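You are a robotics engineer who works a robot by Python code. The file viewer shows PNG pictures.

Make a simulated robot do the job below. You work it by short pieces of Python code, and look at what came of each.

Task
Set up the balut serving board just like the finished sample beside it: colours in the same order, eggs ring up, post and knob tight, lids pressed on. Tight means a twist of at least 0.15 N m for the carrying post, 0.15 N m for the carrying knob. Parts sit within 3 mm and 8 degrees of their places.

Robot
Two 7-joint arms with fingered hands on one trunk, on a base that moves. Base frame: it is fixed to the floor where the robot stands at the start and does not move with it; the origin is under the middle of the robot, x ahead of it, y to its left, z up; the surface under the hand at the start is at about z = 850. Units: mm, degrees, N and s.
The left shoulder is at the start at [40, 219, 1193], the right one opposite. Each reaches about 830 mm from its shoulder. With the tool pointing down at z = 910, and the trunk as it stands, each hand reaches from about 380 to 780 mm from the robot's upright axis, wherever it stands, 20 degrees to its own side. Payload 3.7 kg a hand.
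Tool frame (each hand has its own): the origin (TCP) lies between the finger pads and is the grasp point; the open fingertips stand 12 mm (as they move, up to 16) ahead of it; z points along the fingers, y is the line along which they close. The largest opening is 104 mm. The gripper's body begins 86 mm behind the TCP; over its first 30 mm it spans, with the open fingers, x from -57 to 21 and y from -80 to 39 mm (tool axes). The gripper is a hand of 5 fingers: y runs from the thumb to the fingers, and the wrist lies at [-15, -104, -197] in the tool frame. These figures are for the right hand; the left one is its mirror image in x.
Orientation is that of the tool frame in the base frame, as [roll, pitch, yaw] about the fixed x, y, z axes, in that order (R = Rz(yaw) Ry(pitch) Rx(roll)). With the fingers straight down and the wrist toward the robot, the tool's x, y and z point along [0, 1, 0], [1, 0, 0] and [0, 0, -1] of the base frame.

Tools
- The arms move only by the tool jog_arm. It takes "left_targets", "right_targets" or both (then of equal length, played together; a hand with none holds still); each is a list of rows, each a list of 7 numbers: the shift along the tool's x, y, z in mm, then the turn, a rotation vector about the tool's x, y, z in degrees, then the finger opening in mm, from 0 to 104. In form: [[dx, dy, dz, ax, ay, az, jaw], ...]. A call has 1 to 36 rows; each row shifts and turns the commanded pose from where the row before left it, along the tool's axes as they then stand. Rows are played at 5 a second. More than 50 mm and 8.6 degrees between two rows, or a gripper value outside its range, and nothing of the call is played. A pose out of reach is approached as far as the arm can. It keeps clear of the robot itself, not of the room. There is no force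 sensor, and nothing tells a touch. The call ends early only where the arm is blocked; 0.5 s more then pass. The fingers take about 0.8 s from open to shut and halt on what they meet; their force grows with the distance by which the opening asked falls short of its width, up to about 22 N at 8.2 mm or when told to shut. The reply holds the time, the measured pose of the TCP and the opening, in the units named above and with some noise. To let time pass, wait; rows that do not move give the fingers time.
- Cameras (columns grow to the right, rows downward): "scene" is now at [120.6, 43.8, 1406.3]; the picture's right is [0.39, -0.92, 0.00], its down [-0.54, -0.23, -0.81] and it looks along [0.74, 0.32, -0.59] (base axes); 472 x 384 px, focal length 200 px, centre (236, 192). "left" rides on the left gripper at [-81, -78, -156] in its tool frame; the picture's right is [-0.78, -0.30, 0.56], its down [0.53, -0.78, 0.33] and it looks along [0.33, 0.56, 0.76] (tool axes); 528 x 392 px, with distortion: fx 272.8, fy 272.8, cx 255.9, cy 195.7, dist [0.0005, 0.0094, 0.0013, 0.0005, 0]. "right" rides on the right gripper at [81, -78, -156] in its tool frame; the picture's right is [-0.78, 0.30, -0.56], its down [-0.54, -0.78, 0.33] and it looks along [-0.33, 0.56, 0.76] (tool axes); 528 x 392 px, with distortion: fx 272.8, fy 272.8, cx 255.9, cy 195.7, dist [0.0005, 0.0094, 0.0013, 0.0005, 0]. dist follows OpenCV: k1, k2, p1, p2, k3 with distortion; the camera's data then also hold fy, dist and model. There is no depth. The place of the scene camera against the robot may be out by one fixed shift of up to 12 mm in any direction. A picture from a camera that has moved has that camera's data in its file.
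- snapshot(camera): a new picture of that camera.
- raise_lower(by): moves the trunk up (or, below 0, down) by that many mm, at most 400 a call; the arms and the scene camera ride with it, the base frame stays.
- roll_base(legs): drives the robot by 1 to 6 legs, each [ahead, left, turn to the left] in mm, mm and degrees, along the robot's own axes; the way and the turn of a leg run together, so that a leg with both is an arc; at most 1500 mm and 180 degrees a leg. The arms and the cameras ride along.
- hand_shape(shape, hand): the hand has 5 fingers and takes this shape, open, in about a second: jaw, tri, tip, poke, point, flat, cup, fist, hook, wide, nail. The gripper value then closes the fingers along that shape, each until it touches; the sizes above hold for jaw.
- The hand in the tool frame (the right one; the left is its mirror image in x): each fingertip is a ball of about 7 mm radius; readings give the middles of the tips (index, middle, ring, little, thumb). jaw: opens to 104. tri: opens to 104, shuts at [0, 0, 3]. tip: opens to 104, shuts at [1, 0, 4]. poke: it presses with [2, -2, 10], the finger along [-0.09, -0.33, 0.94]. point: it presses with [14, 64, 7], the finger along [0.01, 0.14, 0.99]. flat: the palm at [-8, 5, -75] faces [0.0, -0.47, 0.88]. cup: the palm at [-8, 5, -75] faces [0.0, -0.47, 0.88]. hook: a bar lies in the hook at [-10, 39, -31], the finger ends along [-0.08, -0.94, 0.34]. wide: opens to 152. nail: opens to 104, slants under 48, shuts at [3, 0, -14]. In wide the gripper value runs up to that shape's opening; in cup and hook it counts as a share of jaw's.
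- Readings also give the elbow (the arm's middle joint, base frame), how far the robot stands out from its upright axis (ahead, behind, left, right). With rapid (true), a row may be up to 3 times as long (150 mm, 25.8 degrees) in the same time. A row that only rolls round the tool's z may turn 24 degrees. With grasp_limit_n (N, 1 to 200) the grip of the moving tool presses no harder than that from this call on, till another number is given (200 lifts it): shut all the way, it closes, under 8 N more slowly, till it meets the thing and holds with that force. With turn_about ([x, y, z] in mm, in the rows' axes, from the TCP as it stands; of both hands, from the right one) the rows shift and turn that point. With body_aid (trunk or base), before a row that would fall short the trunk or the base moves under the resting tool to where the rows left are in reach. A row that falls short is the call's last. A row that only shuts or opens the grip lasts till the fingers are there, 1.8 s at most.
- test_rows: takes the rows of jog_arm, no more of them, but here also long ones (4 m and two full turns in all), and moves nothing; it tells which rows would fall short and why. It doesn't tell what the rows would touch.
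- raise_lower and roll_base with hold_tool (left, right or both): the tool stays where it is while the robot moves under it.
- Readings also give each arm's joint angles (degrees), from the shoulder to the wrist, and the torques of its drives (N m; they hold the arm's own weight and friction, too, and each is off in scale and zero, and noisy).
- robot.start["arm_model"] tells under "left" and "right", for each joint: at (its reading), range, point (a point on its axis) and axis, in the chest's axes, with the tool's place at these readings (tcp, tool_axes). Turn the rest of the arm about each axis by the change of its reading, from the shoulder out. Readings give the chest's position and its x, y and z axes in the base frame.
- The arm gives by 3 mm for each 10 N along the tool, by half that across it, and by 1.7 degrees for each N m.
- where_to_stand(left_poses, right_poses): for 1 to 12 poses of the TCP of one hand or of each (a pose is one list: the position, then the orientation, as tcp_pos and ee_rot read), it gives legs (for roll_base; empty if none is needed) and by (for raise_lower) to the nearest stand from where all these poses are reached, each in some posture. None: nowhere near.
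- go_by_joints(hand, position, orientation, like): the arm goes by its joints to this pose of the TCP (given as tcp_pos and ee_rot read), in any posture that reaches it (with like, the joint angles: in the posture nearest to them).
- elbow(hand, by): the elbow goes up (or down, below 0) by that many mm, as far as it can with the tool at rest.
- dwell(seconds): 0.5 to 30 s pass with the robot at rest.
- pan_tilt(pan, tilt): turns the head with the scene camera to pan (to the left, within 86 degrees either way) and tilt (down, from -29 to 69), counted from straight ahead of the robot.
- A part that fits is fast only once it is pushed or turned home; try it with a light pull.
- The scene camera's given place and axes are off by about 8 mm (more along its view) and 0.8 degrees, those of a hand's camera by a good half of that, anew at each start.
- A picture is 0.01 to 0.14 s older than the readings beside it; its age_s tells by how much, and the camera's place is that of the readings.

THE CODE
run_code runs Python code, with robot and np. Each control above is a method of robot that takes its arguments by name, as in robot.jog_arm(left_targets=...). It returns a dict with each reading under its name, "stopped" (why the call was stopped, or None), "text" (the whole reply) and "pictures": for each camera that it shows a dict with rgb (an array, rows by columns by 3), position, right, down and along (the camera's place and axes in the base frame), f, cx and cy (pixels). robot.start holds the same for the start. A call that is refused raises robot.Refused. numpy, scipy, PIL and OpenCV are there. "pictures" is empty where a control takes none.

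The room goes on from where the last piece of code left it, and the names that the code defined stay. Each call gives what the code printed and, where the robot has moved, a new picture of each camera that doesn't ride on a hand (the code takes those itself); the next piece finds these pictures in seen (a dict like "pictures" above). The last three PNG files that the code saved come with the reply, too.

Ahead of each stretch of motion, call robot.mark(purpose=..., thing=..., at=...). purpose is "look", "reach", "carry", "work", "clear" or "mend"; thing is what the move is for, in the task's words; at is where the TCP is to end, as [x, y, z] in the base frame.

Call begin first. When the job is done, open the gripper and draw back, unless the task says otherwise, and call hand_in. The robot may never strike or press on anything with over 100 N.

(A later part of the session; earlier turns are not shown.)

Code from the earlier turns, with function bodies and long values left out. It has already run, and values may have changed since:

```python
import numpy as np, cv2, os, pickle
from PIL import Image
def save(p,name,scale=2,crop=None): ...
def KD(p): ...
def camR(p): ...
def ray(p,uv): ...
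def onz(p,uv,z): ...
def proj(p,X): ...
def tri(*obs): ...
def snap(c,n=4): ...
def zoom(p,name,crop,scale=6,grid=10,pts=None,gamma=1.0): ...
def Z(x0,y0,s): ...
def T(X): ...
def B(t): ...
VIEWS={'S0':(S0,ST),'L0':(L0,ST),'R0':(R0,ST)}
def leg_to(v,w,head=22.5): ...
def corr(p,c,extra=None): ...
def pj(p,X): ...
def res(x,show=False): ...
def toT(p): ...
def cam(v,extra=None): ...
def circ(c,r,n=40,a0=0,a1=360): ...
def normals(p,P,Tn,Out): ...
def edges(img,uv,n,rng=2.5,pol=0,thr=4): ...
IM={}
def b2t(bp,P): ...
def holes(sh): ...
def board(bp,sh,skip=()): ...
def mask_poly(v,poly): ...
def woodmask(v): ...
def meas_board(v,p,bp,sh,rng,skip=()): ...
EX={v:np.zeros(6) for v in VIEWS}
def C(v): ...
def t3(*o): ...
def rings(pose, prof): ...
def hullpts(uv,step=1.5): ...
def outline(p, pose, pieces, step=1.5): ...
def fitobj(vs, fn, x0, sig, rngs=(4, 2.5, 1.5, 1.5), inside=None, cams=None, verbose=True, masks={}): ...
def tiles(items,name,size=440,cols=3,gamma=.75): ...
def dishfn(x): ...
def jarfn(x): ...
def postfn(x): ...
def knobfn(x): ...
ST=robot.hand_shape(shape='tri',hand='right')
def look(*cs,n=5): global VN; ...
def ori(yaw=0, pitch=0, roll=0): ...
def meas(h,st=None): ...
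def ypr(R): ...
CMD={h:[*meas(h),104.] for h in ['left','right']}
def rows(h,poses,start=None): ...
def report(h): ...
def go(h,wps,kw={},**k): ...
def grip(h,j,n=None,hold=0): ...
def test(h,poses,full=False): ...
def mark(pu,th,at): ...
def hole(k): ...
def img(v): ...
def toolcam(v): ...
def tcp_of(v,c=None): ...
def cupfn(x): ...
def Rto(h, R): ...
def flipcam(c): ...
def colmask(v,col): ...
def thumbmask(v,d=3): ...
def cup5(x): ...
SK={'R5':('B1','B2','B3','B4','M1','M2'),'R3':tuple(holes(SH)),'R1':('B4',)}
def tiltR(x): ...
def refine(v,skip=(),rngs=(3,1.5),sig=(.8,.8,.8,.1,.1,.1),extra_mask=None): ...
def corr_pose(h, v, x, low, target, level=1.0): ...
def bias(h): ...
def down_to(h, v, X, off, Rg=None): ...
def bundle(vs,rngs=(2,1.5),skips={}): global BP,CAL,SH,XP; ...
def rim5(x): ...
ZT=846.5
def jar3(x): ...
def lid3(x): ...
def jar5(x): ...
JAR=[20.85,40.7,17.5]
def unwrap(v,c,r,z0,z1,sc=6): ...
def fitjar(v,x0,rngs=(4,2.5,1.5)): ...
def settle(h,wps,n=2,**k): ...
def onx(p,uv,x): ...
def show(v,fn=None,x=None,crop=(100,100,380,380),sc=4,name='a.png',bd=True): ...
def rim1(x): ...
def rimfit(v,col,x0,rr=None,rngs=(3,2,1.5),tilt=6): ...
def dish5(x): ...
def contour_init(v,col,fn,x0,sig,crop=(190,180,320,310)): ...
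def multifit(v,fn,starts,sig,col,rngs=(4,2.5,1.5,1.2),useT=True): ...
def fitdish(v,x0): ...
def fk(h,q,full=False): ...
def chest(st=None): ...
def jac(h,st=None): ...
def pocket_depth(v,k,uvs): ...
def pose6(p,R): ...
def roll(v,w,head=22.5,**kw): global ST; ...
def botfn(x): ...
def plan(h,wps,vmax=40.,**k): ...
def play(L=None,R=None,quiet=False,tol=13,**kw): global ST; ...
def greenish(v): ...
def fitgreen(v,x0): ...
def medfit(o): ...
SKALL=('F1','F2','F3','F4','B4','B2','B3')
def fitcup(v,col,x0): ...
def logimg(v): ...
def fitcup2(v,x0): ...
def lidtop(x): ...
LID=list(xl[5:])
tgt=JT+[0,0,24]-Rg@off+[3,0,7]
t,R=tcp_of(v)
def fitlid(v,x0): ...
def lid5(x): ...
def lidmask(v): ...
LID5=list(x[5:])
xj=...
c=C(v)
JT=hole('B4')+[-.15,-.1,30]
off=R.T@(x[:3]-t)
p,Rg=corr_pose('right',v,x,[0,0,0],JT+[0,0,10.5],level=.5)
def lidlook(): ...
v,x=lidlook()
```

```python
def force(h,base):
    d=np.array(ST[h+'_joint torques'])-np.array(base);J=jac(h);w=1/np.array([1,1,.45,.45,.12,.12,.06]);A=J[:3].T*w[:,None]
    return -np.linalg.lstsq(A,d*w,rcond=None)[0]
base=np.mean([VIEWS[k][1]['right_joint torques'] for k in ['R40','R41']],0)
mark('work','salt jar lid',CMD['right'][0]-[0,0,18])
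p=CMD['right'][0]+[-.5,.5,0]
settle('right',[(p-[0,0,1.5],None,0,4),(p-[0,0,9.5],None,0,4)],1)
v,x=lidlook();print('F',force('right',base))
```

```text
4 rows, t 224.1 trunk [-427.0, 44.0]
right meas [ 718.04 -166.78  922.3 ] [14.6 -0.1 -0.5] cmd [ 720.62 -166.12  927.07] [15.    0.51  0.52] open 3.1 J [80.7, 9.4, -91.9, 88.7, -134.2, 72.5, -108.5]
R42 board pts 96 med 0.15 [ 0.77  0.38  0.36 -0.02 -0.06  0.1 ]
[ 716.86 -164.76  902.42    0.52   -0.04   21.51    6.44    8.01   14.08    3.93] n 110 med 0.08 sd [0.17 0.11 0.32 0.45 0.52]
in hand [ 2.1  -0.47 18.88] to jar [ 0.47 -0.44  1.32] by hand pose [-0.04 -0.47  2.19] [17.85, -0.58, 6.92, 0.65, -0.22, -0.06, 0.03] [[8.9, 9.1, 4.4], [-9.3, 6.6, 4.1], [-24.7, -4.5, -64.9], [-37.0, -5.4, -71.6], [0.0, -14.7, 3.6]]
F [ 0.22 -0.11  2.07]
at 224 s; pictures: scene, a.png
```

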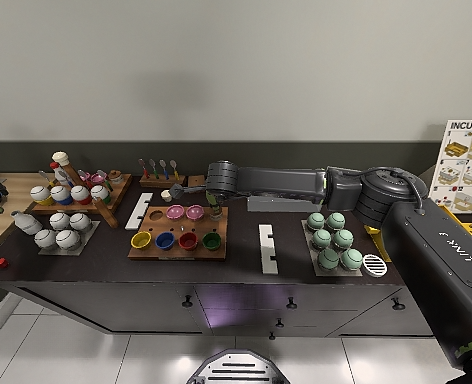

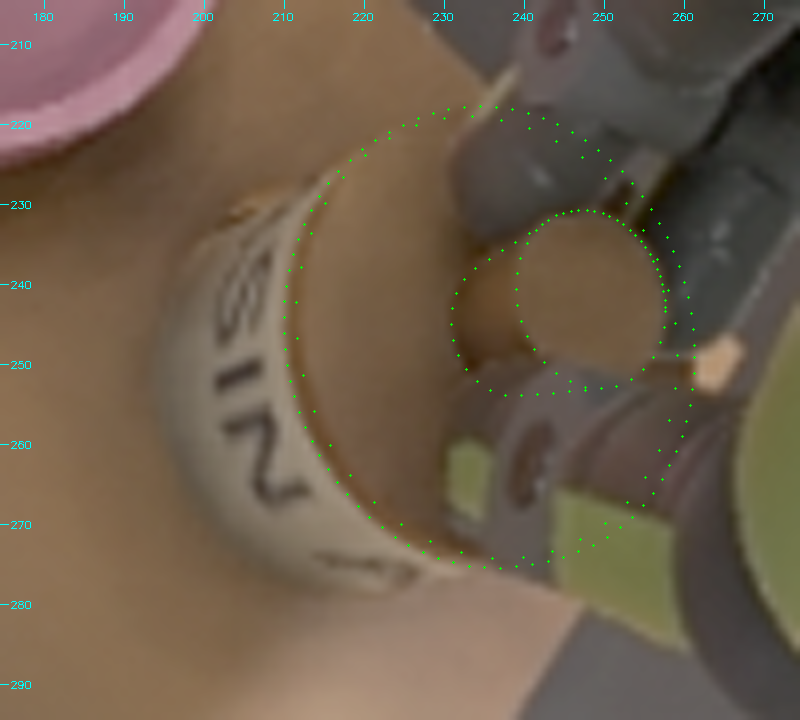

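```python
p=CMD['right'][0].copy()
settle('right',[(p-[0,0,10],None,0,3)],2)
v,x=lidlook();print('F',force('right',base))
```

```text
6 rows, t 225.4 trunk [-427.0, 44.0]
right meas [ 718.69 -166.5   921.9 ] [14.5  0.4  0. ] cmd [ 720.62 -166.12  917.07] [15.    0.51  0.52] open 3.2 J [80.5, 9.4, -91.9, 88.2, -134.6, 71.6, -108.5]
R43 board pts 96 med 0.14 [-0.37 -0.14  0.85 -0.03 -0.02  0.07]
[ 717.21 -164.66  902.35    0.34   -0.18   21.51    6.44    8.01   14.08    3.93] n 108 med 0.08 sd [0.17 0.11 0.32 0.43 0.53]
in hand [ 1.88 -0.92 18.51] to jar [ 0.82 -0.34  1.25] by hand pose [ 0.68 -0.04  1.74] [9.48, -0.49, 0.75, -1.02, 0.6, 0.34, -0.25] [[8.9, 8.6, 3.4], [-9.3, 6.6, 4.1], [-24.7, -4.5, -64.9], [-37.0, -5.4, -71.6], [0.0, -14.7, 3.6]]
F [-4.05 -1.8  20.62]
at 225 s; pictures: scene, a.png
```

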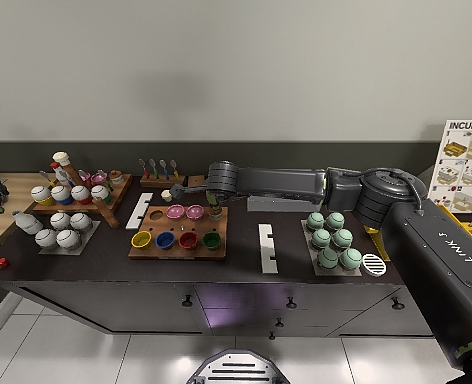

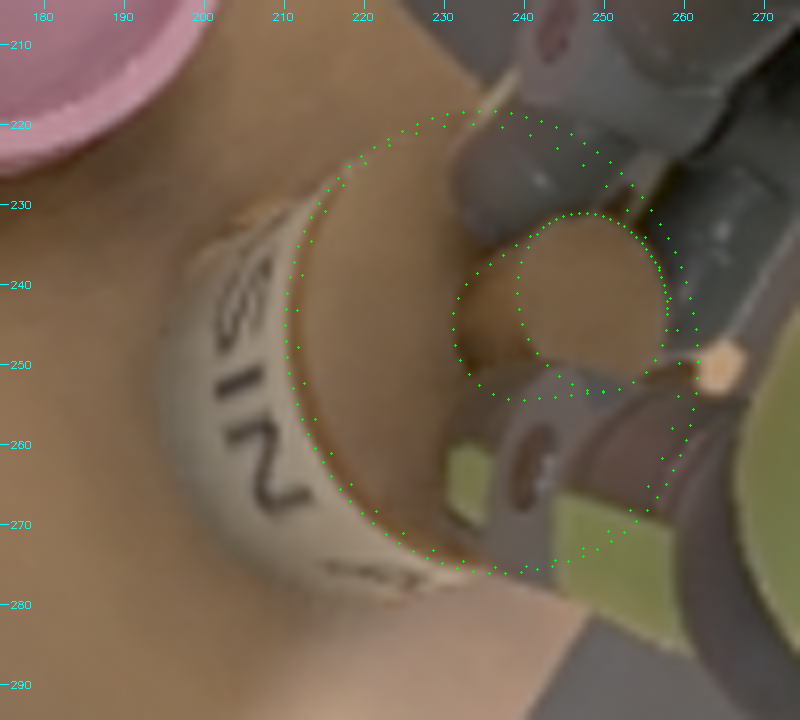

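```python
p=CMD['right'][0].copy()
settle('right',[(p+[0,0,15.5],None,0,5)],1)
v,x=lidlook();print('F',force('right',base))
a=np.hstack([cv2.resize(VIEWS[k][0]['rgb'][205:295,180:270],None,fx=7,fy=7,interpolation=cv2.INTER_CUBIC) for k in ['R43',v]]);Image.fromarray((255*(a/255.)**.6).astype(np.uint8)).save('a.png')
```

```text
5 rows, t 226.7 trunk [-427.0, 44.0]
right meas [ 717.33 -165.08  926.5 ] [14.6 -0.  -0.3] cmd [ 720.62 -166.12  932.57] [15.    0.51  0.52] open 3.4 J [81.3, 9.5, -91.7, 89.1, -133.7, 72.9, -108.3]
R44 board pts 97 med 0.15 [-0.11 -0.87  0.52 -0.03 -0.05 -0.02]
[ 715.88 -164.32  907.17   -0.26   -0.35   21.51    6.44    8.01   14.08    3.93] n 112 med 0.10 sd [0.17 0.12 0.32 0.43 0.52]
in hand [ 1.95 -0.45 18.92] to jar [-0.51  0.    6.07] by hand pose [-1.07  0.12  6.98] [19.89, -0.71, 7.92, -0.23, -0.43, -0.2, 0.0] [[9.9, 8.4, 4.5], [-7.6, 7.4, 3.8], [-24.7, -4.5, -64.9], [-37.0, -5.4, -71.6], [0.0, -14.7, 3.6]]
F [-0.52 -0.14  0.09]
at 227 s; pictures: scene, a.png
```

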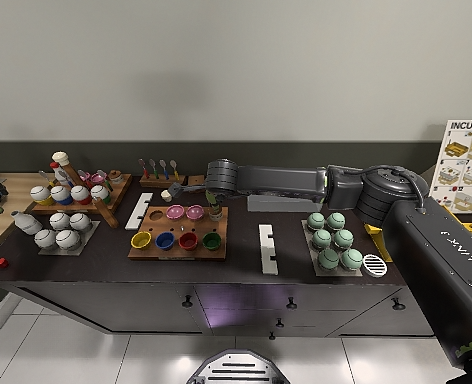

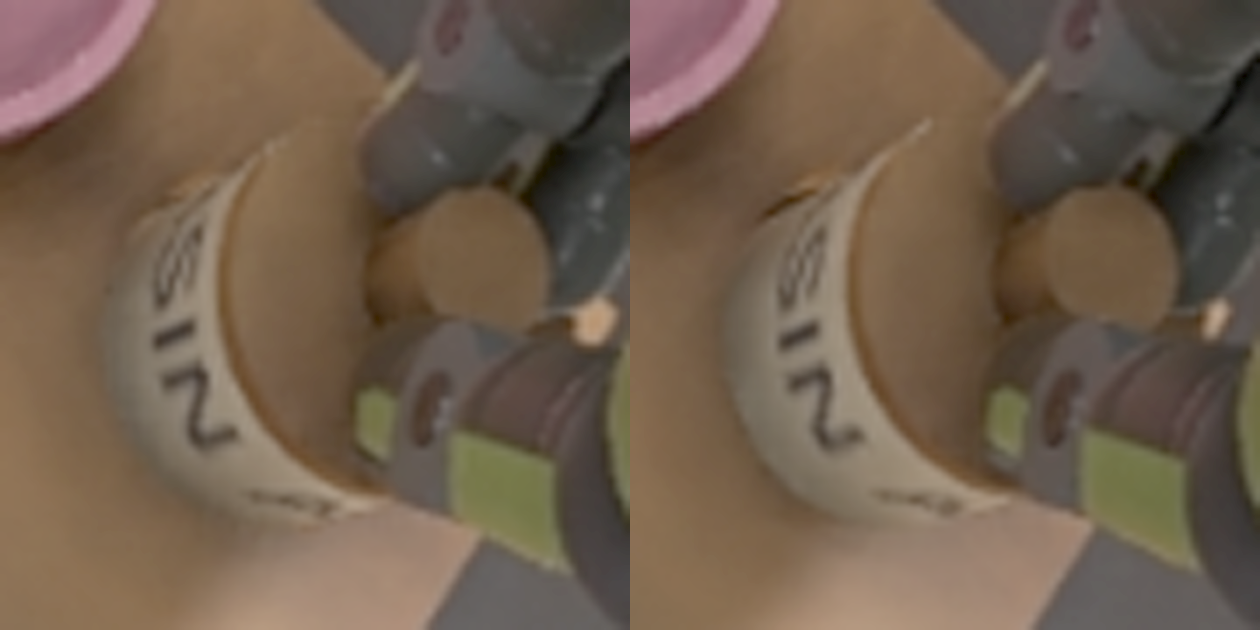

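```python
p=CMD['right'][0].copy()
go('right',[(p-[0,0,7.5],None,0,4)])
mark('clear','salt jar lid',[590,-290,965])
grip('right',34)
settle('right',[(p+[0,0,45],None,36),([593,-290,972],ori(22),40)],1)
vs=look('scene','right','left');print(vs);SK[vs[1]]=SKALL;refine(vs[1],SKALL)
show(vs[1],None,None,(0,0,528,392),2.4,'a.png')
v=vs[2];t,R=tcp_of(v)
def bot5(x):
    rb,hb,rn,hn,H,ri=x[5:11]   # origin: centre of the base
    return x[:5],[([(rb,0),(rb,hb),(rb-2.5,hb+6),(rn,hn)],False),([(rn,H),(rn,H-.01)],True),([(ri,H),(ri,H-.01)],True),([(rn,hn),(rn,H)],False)]
xb=fitobj([v,'L1'],bot5,[680,427,ZT,0,0,20.9,48,10,66,82,7],[4,4,.3,0,0,1,5,2,5,3,1],rngs=(2,1.5,1.2));print(t,ypr(R),R.T@(xb[:3]-t))
tiles([(k,*bot5(xb)) for k in [v,'L1']],'b.png',size=600,cols=2)
```

```text
2 rows, t 227.6 trunk [-427.0, 44.0]
right meas [ 716.93 -166.32  921.9 ] [14.5  0.2 -0.4] cmd [ 720.62 -166.12  925.07] [15.    0.51  0.52] open 3.6 J [80.8, 9.4, -92.1, 88.7, -134.3, 72.3, -108.1]
1 rows, t 229.1 trunk [-427.0, 44.0]
right meas [ 716.65 -166.2   918.3 ] [14.6  0.1 -0.3] cmd [ 720.62 -166.12  925.07] [15.    0.51  0.52] open 35.1 J [80.7, 9.3, -92.2, 88.6, -134.4, 72.2, -108.1]
tips [[9.8, 23.6, 3.3], [-8.4, 23.9, 4.1], [-24.5, -7.1, -56.0], [-36.6, -8.6, -61.4], [0.6, -24.9, 2.4]]
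11 rows, t 231.3 trunk [-427.0, 44.0]
right meas [ 589.04 -289.01  965.4 ] [21.49 -0.5  -0.7 ] cmd [ 593. -290.  972.] [22. -0.  0.] open 38.2 J [84.7, 36.6, -89.7, 131.3, -130.5, 81.0, -104.5]
['S45', 'R45', 'L45']
R45 board pts 92 med 0.07 [ 0.8   0.01  0.43  0.01 -0.07 -0.03]
[680.26 427.09 846.08   0.     0.    21.53  47.7    9.89  66.    85.59   9.85] n 271 med 0.17 sd [0.05 0.1  0.24 0.06 0.41]
[680.19 426.09 987.46] [37.86 -0.14  0.18] [  0.3    1.02 141.39]
at 231 s; pictures: scene, a.png, b.png
```

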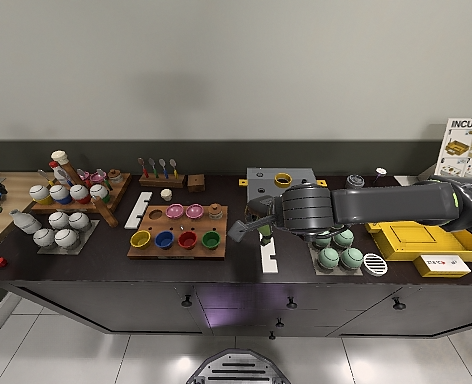

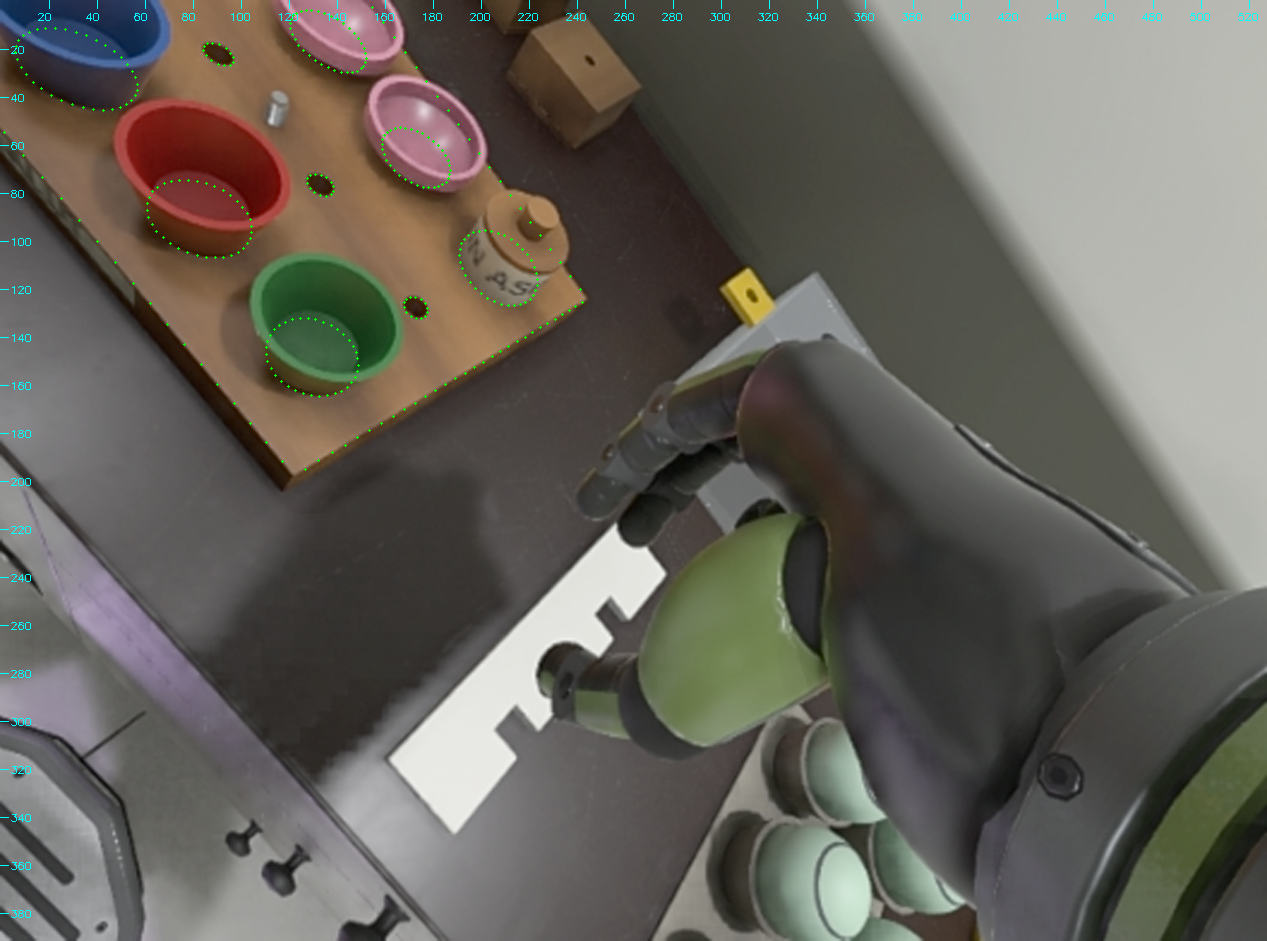

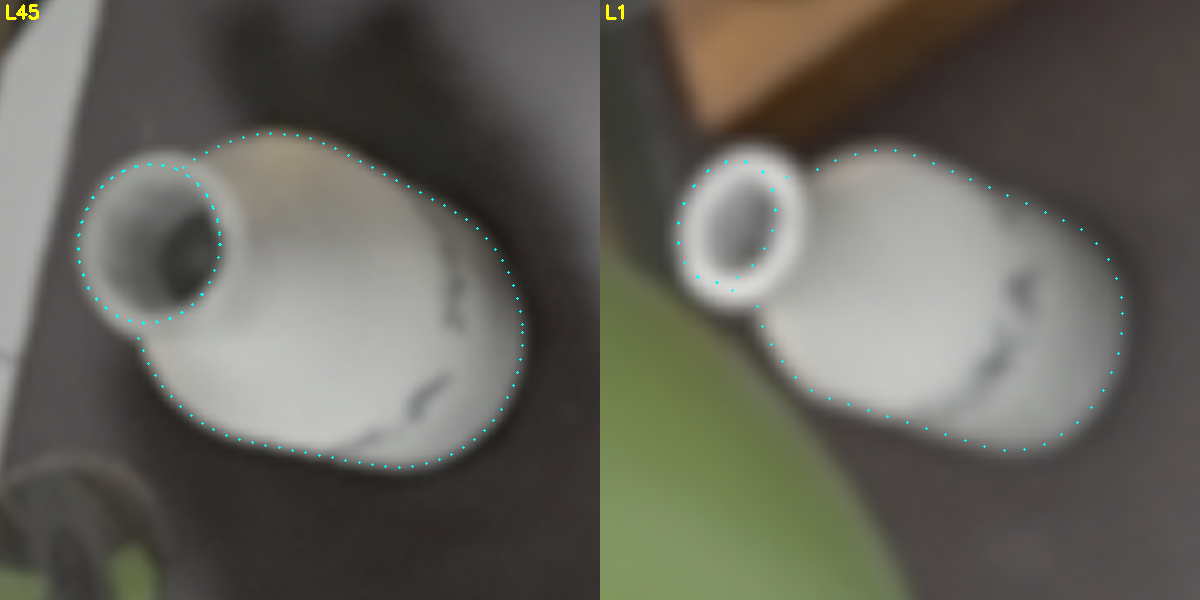

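```python
IM.clear()
def img(v):
    if v not in IM:
        a=VIEWS[v][0]['rgb']/255.;IM[v]=a**1.9*255*1.6 if v[0]=='L' else a*255
    return IM[v]
for k in VIEWS: EX.setdefault(k,np.zeros(6))
BV=['S0','L0','R0','S1','L1','R1','R3','R5','R6','R7','R8','R9','R11','R13','R18','R23','S24','L24','R24','R27','R31','R35','R38','R45']
bundle(BV,skips=SK)
xb=fitobj([v,'L1'],bot5,[680.3,427,ZT,0,0,20.9,48,11.5,66,81.5,8],[4,4,.3,0,0,1,5,1,5,2,.5],rngs=(1.2,1,1));t,R=tcp_of(v);print(t,ypr(R),R.T@(xb[:3]-t))
tiles([(k,*bot5(xb)) for k in [v,'L1']],'b.png',size=600,cols=2)
zoom(VIEWS[v][0],'a.png',(200,150,330,330),6,grid=20,gamma=.6,pts=pj(toolcam(v),np.array(ST['left_fingertips'])));print(ST['left_fingertips'])
```

```text
S0 455 0.13 [-0.23  0.05  0.21  0.   -0.    0.  ]
L0 464 0.07 [ 0.92  0.43 -0.11  0.05 -0.1   0.09]
R0 229 0.06 [-0.09  0.36  0.55  0.02 -0.    0.08]
S1 460 0.13 [ 0.04 -0.03 -0.14  0.01  0.    0.  ]
L1 119 0.05 [-0.16 -0.   -0.02  0.    0.01 -0.04]
R1 324 0.07 [ 0.13 -0.33  0.45 -0.04 -0.02  0.07]
R3 10 0.04 [-0.44  0.37  0.19  0.02  0.02  0.02]
R5 139 0.10 [ 0.26  0.    0.01 -0.05 -0.03 -0.05]
R6 124 0.10 [ 0.64 -0.15 -0.28 -0.   -0.04  0.02]
R7 104 0.08 [-0.43 -1.03 -0.57 -0.03  0.01 -0.08]
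R8 47 0.08 [-0.31  0.12 -0.46  0.05  0.04 -0.04]
R9 241 0.07 [-0.72 -0.46 -0.42 -0.01  0.03 -0.06]
R11 238 0.06 [ 0.51  0.11  0.33  0.04 -0.01 -0.01]
R13 166 0.08 [-0.75  0.43 -0.74  0.    0.05  0.04]
R18 134 0.09 [ 0.3   0.76  0.1   0.03 -0.02  0.  ]
R23 129 0.09 [ 0.4   0.09  0.25  0.03 -0.01  0.01]
S24 288 0.12 [ 0.07 -0.02 -0.16 -0.01  0.    0.01]
L24 245 0.05 [-0.52 -0.64  0.29 -0.06  0.04 -0.04]
R24 27 0.06 [-0.71 -0.59 -0.5  -0.06  0.08 -0.03]
R27 144 0.11 [-0.43  0.14 -0.59 -0.04  0.03 -0.03]
R31 153 0.08 [ 0.54 -0.19  0.47  0.02 -0.04  0.  ]
R35 125 0.07 [-0.06  0.87  0.45  0.04 -0.02  0.03]
R38 73 0.06 [ 0.66 -0.17  0.35 -0.01 -0.04  0.04]
R45 92 0.09 [ 0.39 -0.1   0.31  0.01 -0.04 -0.03]
{'S': array([ 0.02,  5.14, -2.48, -0.01, -0.71, -0.09]), 'L': array([-2.43,  0.04, -2.01,  0.1 , -0.57,  0.02]), 'R': array([-0.45,  2.58, -2.83, -0.03,  0.32,  0.04])} [663.95 -65.75 870.83  -0.42] [ 92.06 135.07  66.   -56.1   -2.12  53.87  17.1    5.54  21.54  17.07  21.5 ]
cal sd [1.79 2.32 1.9  0.15 0.14 0.11 1.57 1.38 1.9  0.11 0.11 0.1  1.46 1.21 1.85 0.06 0.06 0.07 1.14 1.12 2.19 0.08]
[680.52 426.68 846.48   0.     0.    20.87  48.68  11.62  65.98  82.29   8.49] n 273 med 0.12 sd [0.04 0.1  0.24 0.06 0.44]
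[680.19 426.09 987.46] [37.86 -0.14  0.18] [ -0.19   0.97 140.98]
[[-8.4, 38.0, 3.9], [9.4, 38.1, 4.2], [25.0, -6.8, -56.2], [35.6, -8.5, -62.1], [-0.6, -38.0, 2.8]]
at 231 s; pictures: b.png, a.png
```

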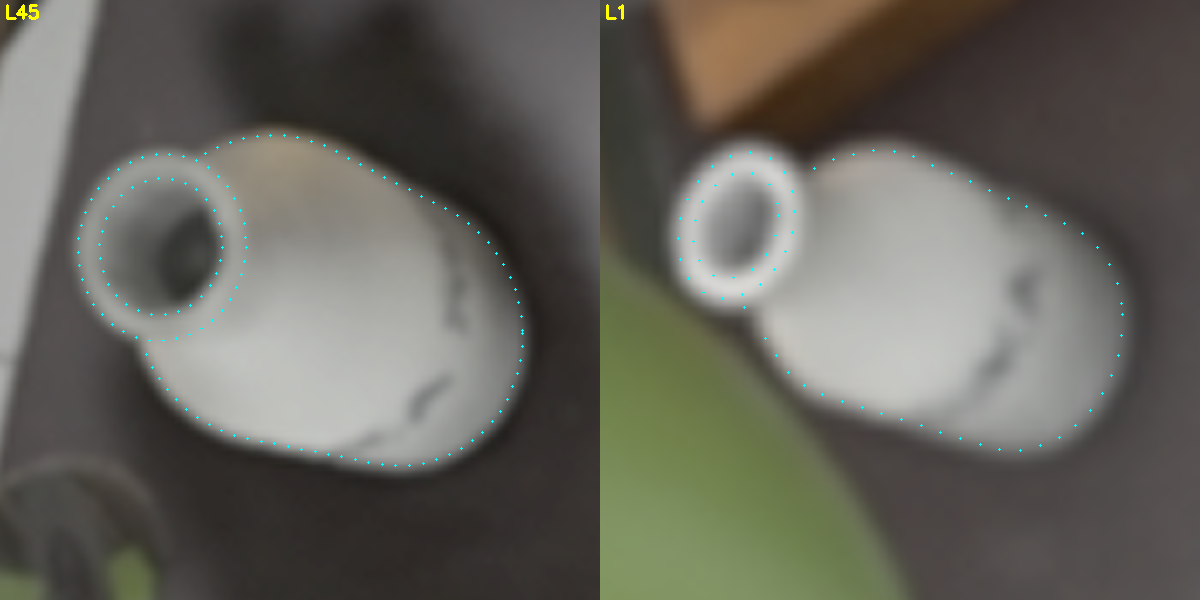

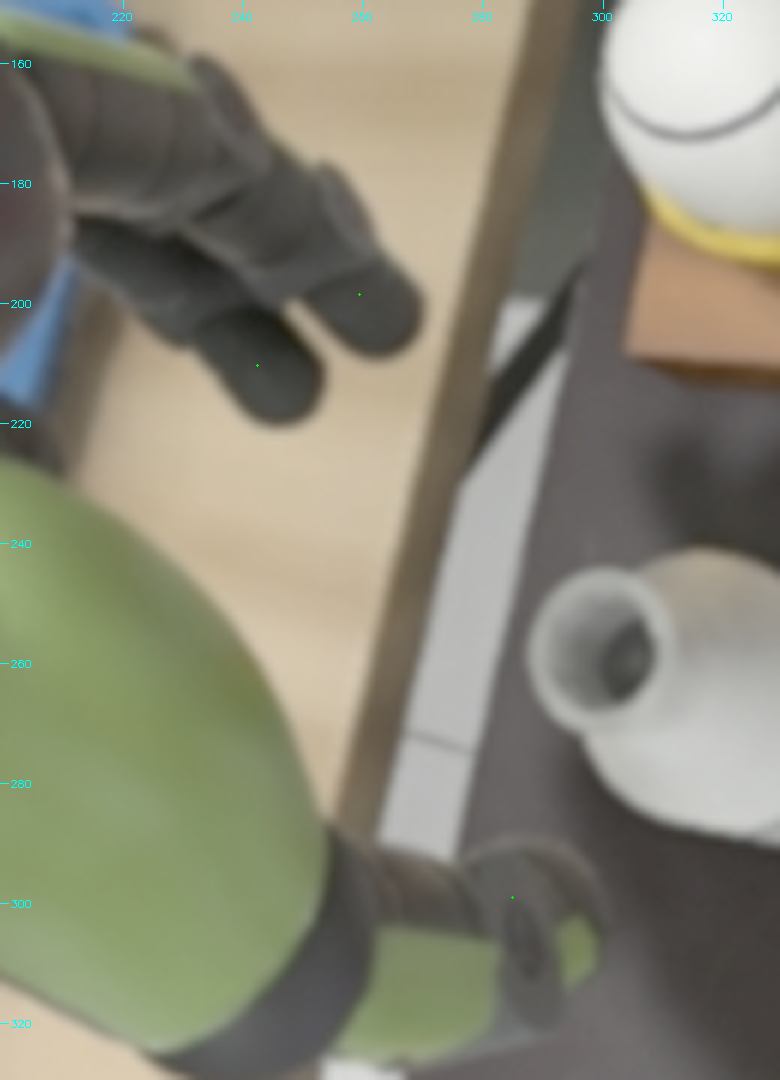

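```python
BOT=list(xb[5:])
mark('reach','vinegar bottle',[680.5,426.7,894.5])
p=down_to('left',v,xb[:3],[-.5,-1,48])
go('left',[(p+[0,0,30],None,60),(p,None,60,16)])
grip('left',0,8)
v=look('left');t,R=tcp_of(v)
x=fitobj([v],bot5,[*(t+R@[-.5,-1.5,48]),0,0]+BOT,[5,5,5,3,3,0,0,0,0,0,0],rngs=(4,2.5,1.5),masks={v:thumbmask(v)},inside=lambda v:colmask(v,'white'));print(R.T@(x[:3]-t))
show(v,bot5,x,(190,150,370,330),5,bd=False)
```

```text
7 rows, t 233.2 trunk [-427.0, 44.0]
left meas [678.72 426.86 896.4 ] [38.  -0.2  0. ] cmd [681.   428.54 892.02] [38. -0.  0.] open 61.8 J [38.1, 73.9, -37.4, 64.7, 60.5, -52.8, 29.4]
1 rows, t 234.7 trunk [-427.0, 44.0]
left meas [679.58 427.37 894.8 ] [38.  -0.2  0. ] cmd [681.   428.54 892.02] [38. -0.  0.] open 33.8 J [38.0, 73.8, -37.5, 64.5, 60.5, -52.7, 29.3]
tips [[-9.3, 23.7, 4.0], [9.2, 23.2, 3.9], [24.9, -7.1, -57.5], [35.9, -8.0, -64.2], [-0.2, -27.9, 2.6]]
[678.64 426.37 846.82  -0.99  -0.43  20.87  48.68  11.62  65.98  82.29   8.49] n 34 med 0.07 sd [0.13 0.51 1.67 2.26 0.35]
[-0.43 -2.22 48.15]
at 235 s; pictures: scene, a.png
```

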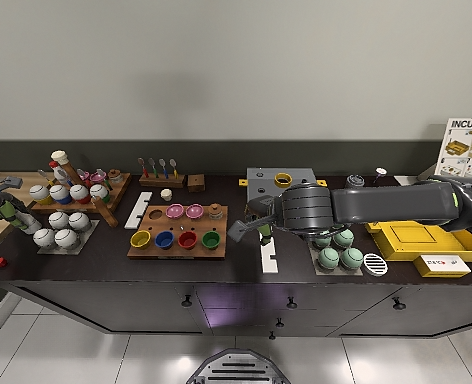

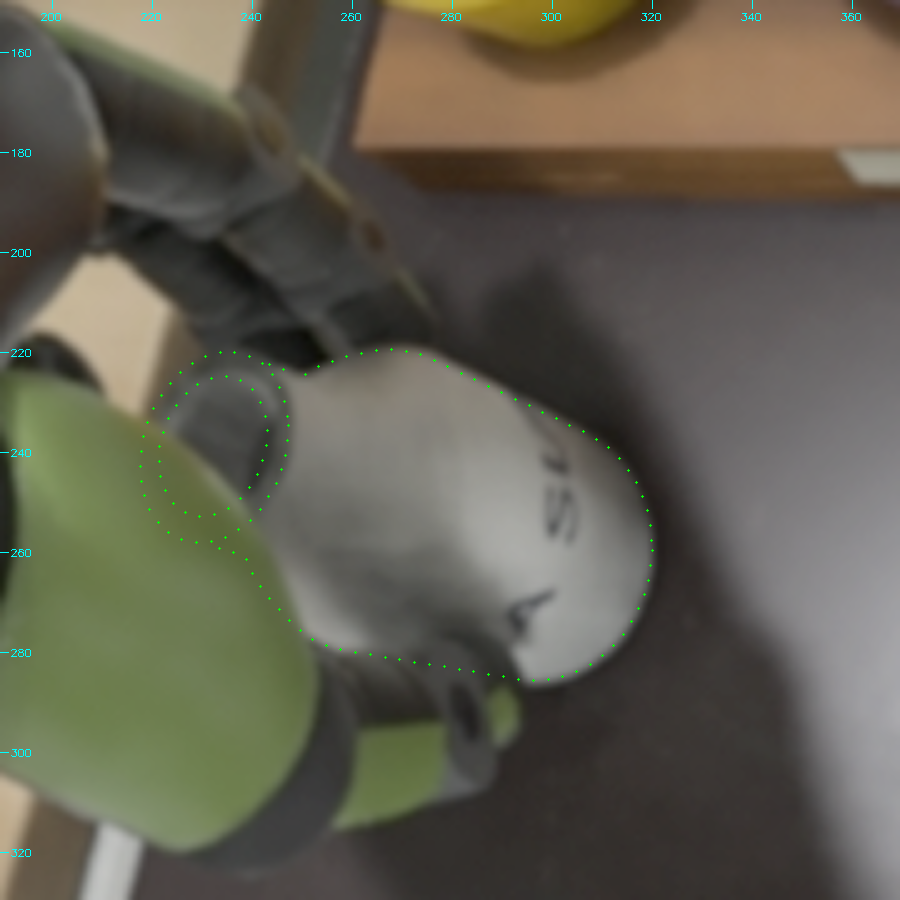

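```python
off=np.array([-.4,-2.2,48.2]);Rg=ori(0)
tgt=hole('B1')+[0,0,22]-Rg@off+[1,0,0]
mark('carry','vinegar bottle',tgt-[0,0,34])
p=CMD['left'][0]
settle('left',[(p+[-5,0,165],None,0),(tgt+[0,10,115],Rg,0),(tgt,None,0,28)])
SKALL=('F1','F2','F3','F4','B1','B4','B2','B3')
v=look('left');SK[v]=SKALL;refine(v,SK[v]);t,R=tcp_of(v)
def botlight(v):
    hsv=cv2.cvtColor(VIEWS[v][0]['rgb'],cv2.COLOR_RGB2HSV).astype(int);return (hsv[...,1]<90)&(hsv[...,2]>60)
MKB=[(200,222),(222,232),(243,255),(252,276),(294,278),(296,310),(200,330)]
def fitbot(v,x0): return fitobj([v],bot5,[*x0[:3],0,0]+BOT,[3,3,2,2,2,0,0,0,0,0,0],rngs=(3,2,1.5),masks={v:mask_poly(v,MKB)},inside=botlight)
x=fitbot(v,t+R@off);print(R.T@(x[:3]-t))
p,Rg=corr_pose('left',v,x,[0,0,0],hole('B1'))
show(v,bot5,x,(180,130,480,392),4)
```

```text
24 rows, t 239.6 trunk [-427.0, 44.0]
left meas [719.6   31.95 943.9 ] [-0.  -0.1 -0.5] cmd [721.75  33.25 941.03] [ 0. -0.  0.] open 32.8 J [49.4, 54.4, -45.7, 108.8, 46.5, -77.8, 42.5]
L47 board pts 61 med 0.11 [-0.52 -1.12  0.89 -0.09  0.03  0.04]
[717.84  31.52 893.77   0.61   1.11  20.87  48.68  11.62  65.98  82.29   8.49] n 141 med 0.14 sd [0.16 0.14 0.5  0.11 0.15]
[ 0.3  -2.85 48.97]
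foot [717.84  31.52 893.77] err [-0.71 -1.33 22.94] move [ -0.24   1.85 -22.9 ]
at 240 s; pictures: scene, a.png
```

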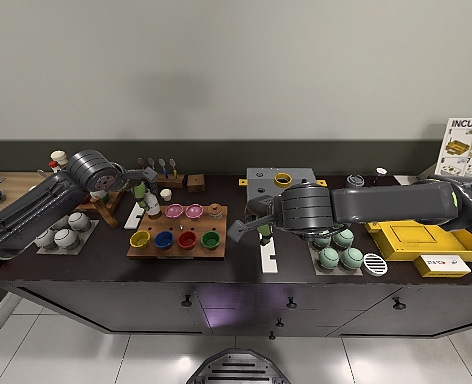

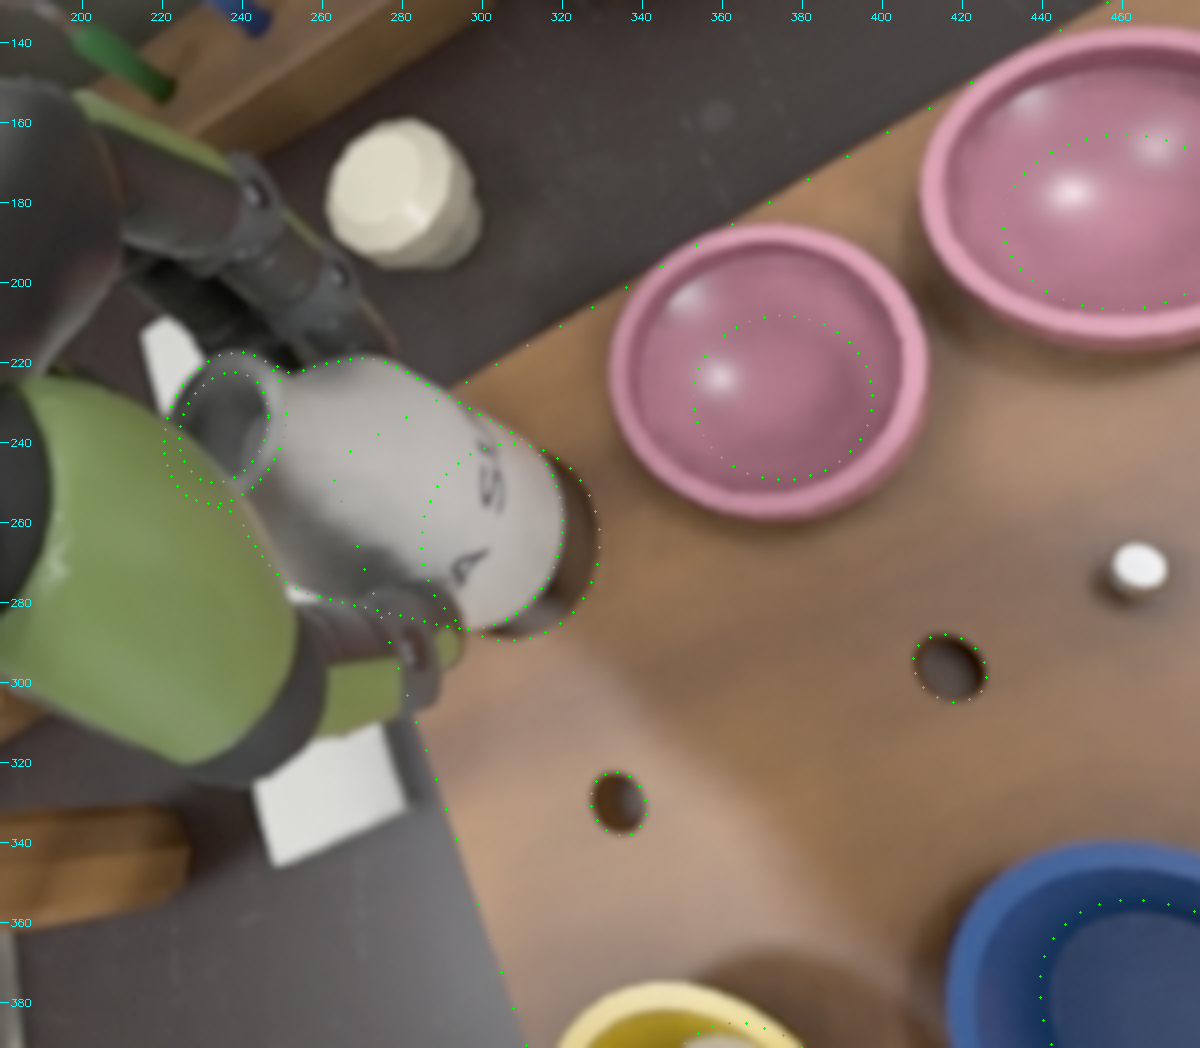

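```python
off=R.T@(x[:3]-t)
settle('left',[(p+[0,0,3],Rg,0,12)],1)
v=look('left');SK[v]=SKALL;refine(v,SK[v]);t,R=tcp_of(v)
x=fitbot(v,t+R@off);print(R.T@(x[:3]-t))
p,Rg=corr_pose('left',v,x,[0,0,0],hole('B1'),level=0)
show(v,bot5,x,(210,200,350,310),6,'b.png');base=ST['left_joint torques']
err=np.linalg.norm((p-CMD['left'][0])[:2])
if err<1.5:
    settle('left',[(p+[0,0,.8],Rg,0,4),(p-[0,0,12.3],None,0,6)],1)
    v=look('left');SK[v]=SKALL;refine(v,SK[v]);t,R=tcp_of(v);print('base by hand pose',t+R@off-hole('B1'),force('left',base))
    show(v,bot5,[*(t+R@off),0,0]+BOT,(210,200,350,310),6)
```

```text
4 rows, t 240.7 trunk [-427.0, 44.0]
left meas [719.34  34.44 924.9 ] [ 0.01  0.7  -0.9 ] cmd [721.51  35.1  921.13] [ 0.01  1.11 -0.61] open 32.8 J [46.2, 55.1, -45.8, 108.8, 44.5, -73.7, 43.2]
L48 board pts 55 med 0.11 [-0.74 -0.63  0.98 -0.03  0.03  0.01]
[718.36  33.23 874.97  -0.46  -0.5   20.87  48.68  11.62  65.98  82.29   8.49] n 142 med 0.19 sd [0.18 0.13 0.53 0.11 0.15]
[ 0.33 -2.77 48.98]
foot [718.36  33.23 874.97] err [-0.19  0.38  4.14] move [ 0.19 -0.38 -4.14]
5 rows, t 241.8 trunk [-427.0, 44.0]
left meas [721.18  33.68 907.3 ] [ 0.01  0.7  -0.9 ] cmd [721.7   34.72 904.69] [ 0.01  1.11 -0.61] open 32.8 J [44.5, 54.7, -46.4, 108.0, 42.8, -71.7, 43.5]
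L49 board pts 51 med 0.12 [-0.95 -0.04 -0.31 -0.03  0.05  0.05]
base by hand pose [  0.29  -0.66 -12.11] [-0.01  0.08 -0.36]
at 242 s; pictures: scene, b.png, a.png
```

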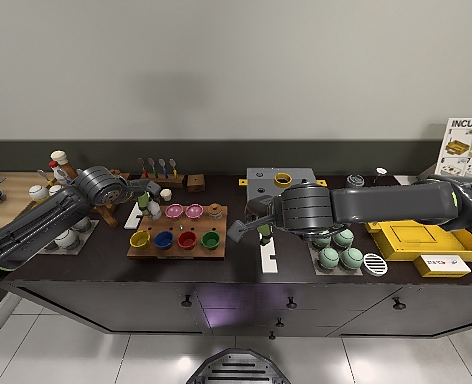

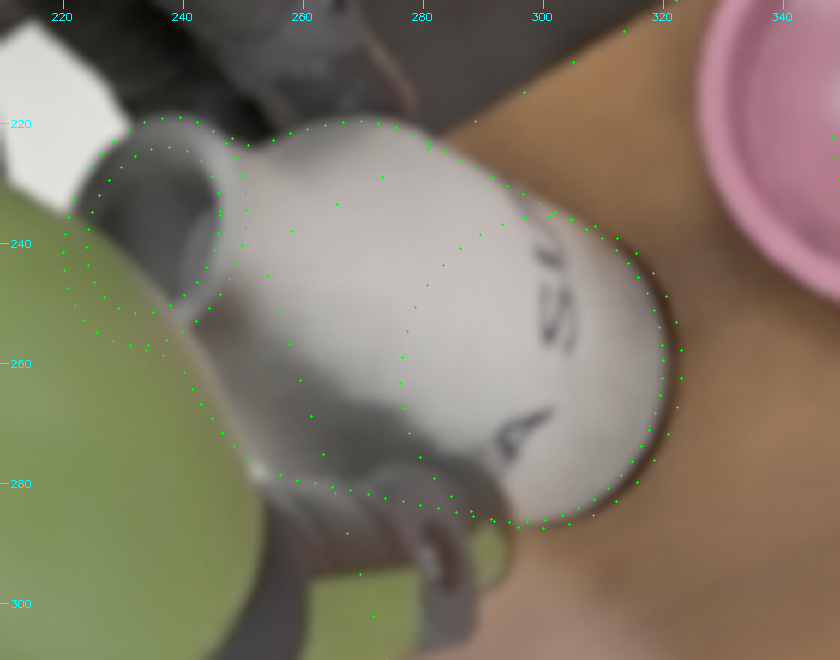

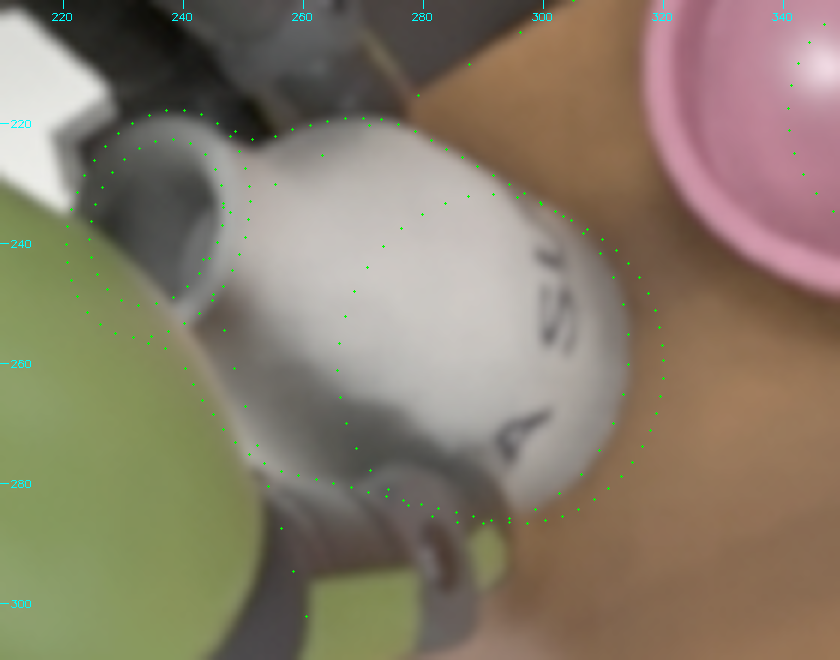

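```python
def cap5(x): return x[:5],[([(x[5],0),(x[5],-x[6])],True)]   # origin: centre of the top
xsc=fitobj(['L45','L1','S1'],cap5,[879,427,958,0,0,12.5,14],[5,5,5,0,0,2,3],rngs=(3,2,1.2),inside=lambda v:colmask(v,'red'))
xc=fitobj(['S1','S0','S24'],cap5,[559,421,862,0,0,12.5,14],[5,5,2,0,0,1,2],rngs=(2,1.5,1.2),inside=lambda v:colmask(v,'red'))
tiles([(k,*cap5(xsc)) for k in ['L45','L1']]+[('S1',*cap5(xc))],'b.png')
p,Rg,_=CMD['left']
mark('clear','vinegar bottle',p+[0,0,80])
grip('left',58)
mark('reach','red bottle cap',[*xc[:2],863])
Rm=ori(42);q=np.array([*xc[:2],915])+[1,1,-2]-Rm@[0,-2,0]
settle('left',[(p+[0,0,110],None,58),(q+[15,-15,90],Rm,48),(q,None,44,30)],1)
v=look('left');t,R=tcp_of(v)
x=fitobj([v],cap5,xc,[6,6,1.5,0,0,1,2],rngs=(6,3,2,1.2),inside=lambda v:colmask(v,'red'));print(t,ypr(R),R.T@(x[:3]-t))
show(v,cap5,x,(0,0,528,392),2.4,bd=False)
```

```text
[887.97 431.8  953.98   0.     0.    10.54  13.94] n 94 med 0.22 sd [1.35 0.72 1.17 0.13 0.3 ]
[559.06 422.6  865.2    0.     0.    10.43  13.69] n 40 med 0.14 sd [0.74 1.01 1.1  0.29 0.84]
1 rows, t 243.2 trunk [-427.0, 44.0]
left meas [721.18  33.68 907.8 ] [ 0.01  0.8  -0.9 ] cmd [721.7   34.72 904.69] [ 0.01  1.11 -0.61] open 60.1 J [44.5, 54.7, -46.4, 108.0, 42.8, -71.8, 43.5]
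tips [[-9.7, 35.4, 3.8], [8.9, 36.2, 3.6], [24.8, -7.0, -57.3], [37.1, -8.6, -62.7], [-0.4, -37.0, 3.0]]
21 rows, t 247.6 trunk [-427.0, 44.0]
left meas [559.96 424.2  914.5 ] [42.1 -0.4 -0.1] cmd [561.55 424.93 913.  ] [42. -0.  0.] open 44.5 J [31.0, 103.1, -58.3, 90.5, 70.8, -35.1, 51.8]
[556.68 421.63 865.17   0.     0.    10.87   1.34] n 54 med 0.10 sd [0.07 0.78 1.48 0.12 0.57]
[560.46 424.18 914.09] [42.11 -0.4  -0.12] [ 0.75 -4.17 48.95]
at 248 s; pictures: scene, b.png, a.png
```

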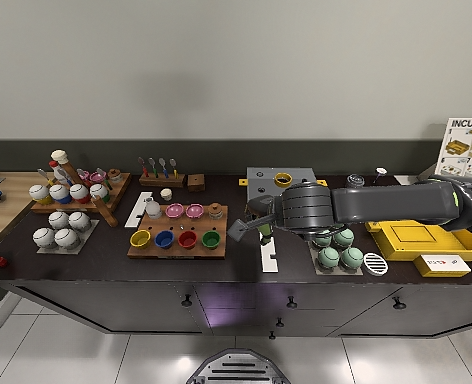

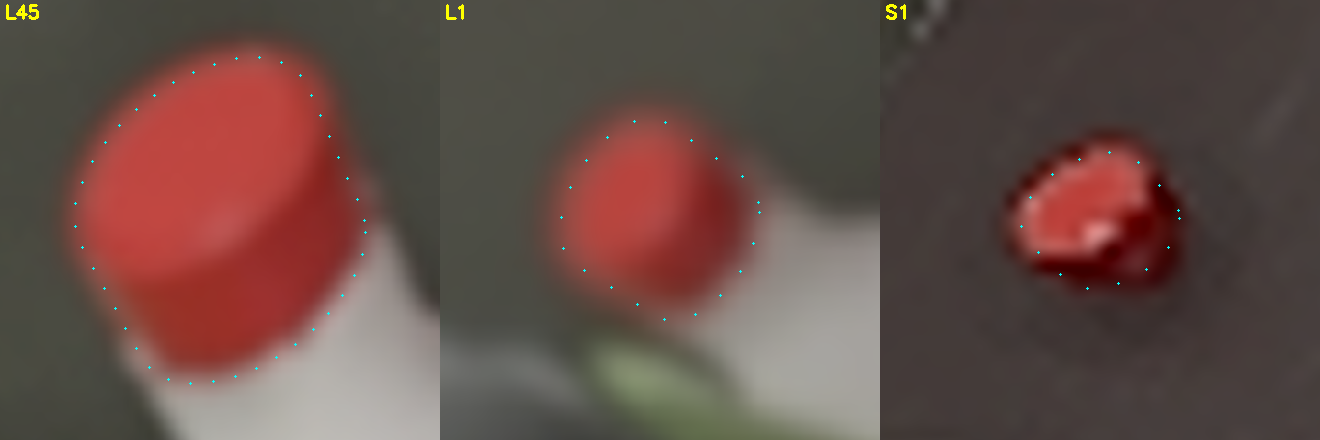

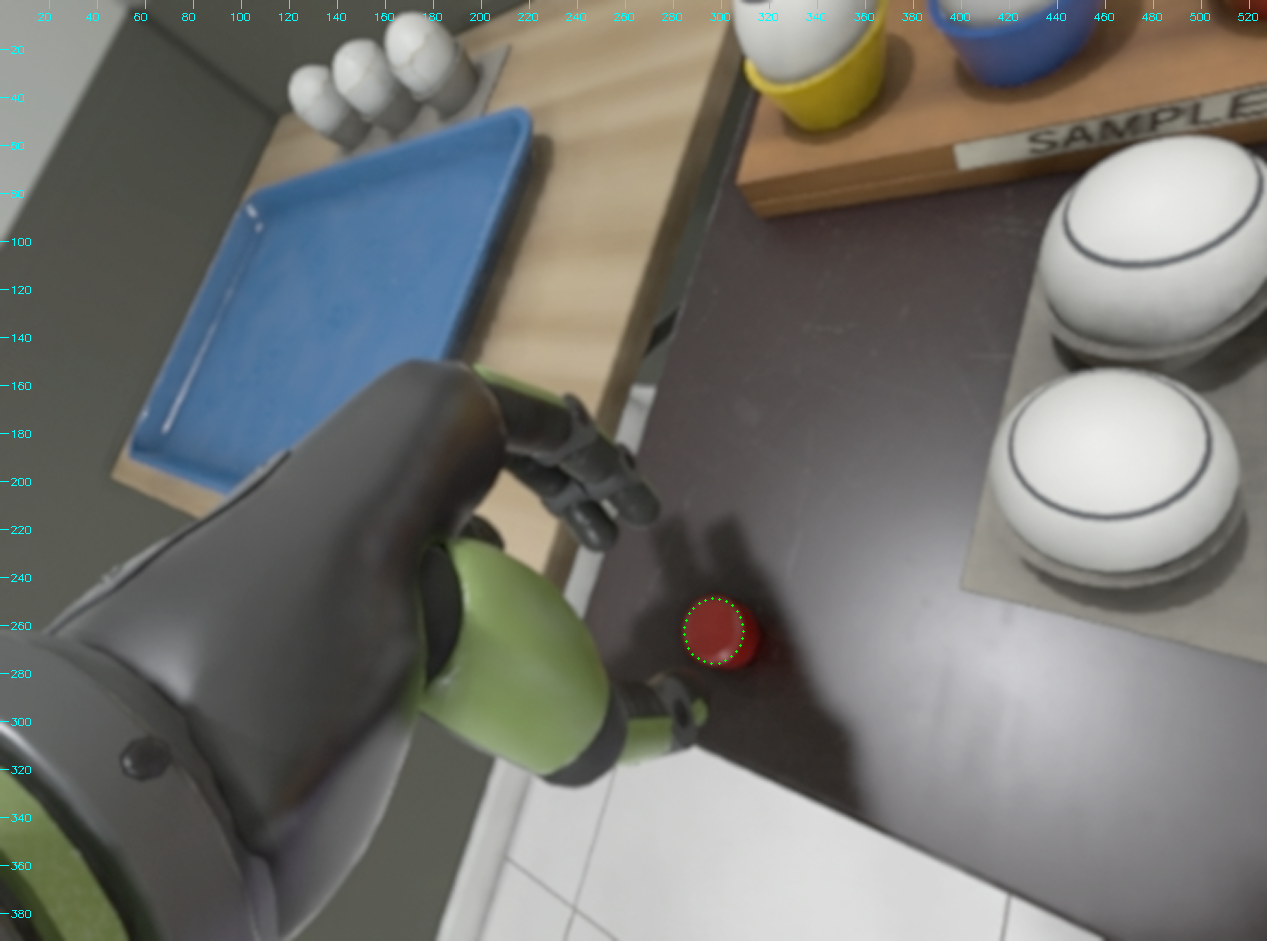

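```python
def redimg(v):
    a=(VIEWS[v][0]['rgb']/255.)**1.6+.004;return np.dstack([(a[...,0]-a[...,1])/(a[...,0]+a[...,1]+a[...,2])*120])
def fitcap(vs,x0,sig,rngs=(3,2,1.2),masks={}):
    for k in vs: IM[k]=redimg(k)
    x=fitobj(vs,cap5,x0,sig,rngs=rngs,masks=masks)
    for k in vs: del IM[k]
    return x
xsc=fitcap(['L45'],[884,430,955,0,0,11,14],[5,5,.1,0,0,2,3])
xc=fitcap([v,'S1','S0','S24'],[557,421.6,865.5,0,0,11,14],[3,3,3,0,0,1,2])
x=fitcap([v],xc,[3,3,.1,0,0,1,2]);print(R.T@(x[:3]-t))
tiles([('L45',*cap5(xsc)),(v,*cap5(x)),('S1',*cap5(xc))],'b.png')
```

```text
[888.61 432.   955.     0.     0.    11.09  13.49] n 56 med 0.18 sd [0.23 0.14 0.1  0.12 0.33]
[556.6  418.9  870.8    0.     0.    12.03  13.19] n 115 med 0.23 sd [0.06 0.37 0.76 0.09 0.45]
[556.61 418.77 870.8    0.     0.    12.08  12.66] n 70 med 0.16 sd [0.06 0.13 0.1  0.07 0.48]
[-1.35 -6.18 43.34]
at 248 s; pictures: b.png
```

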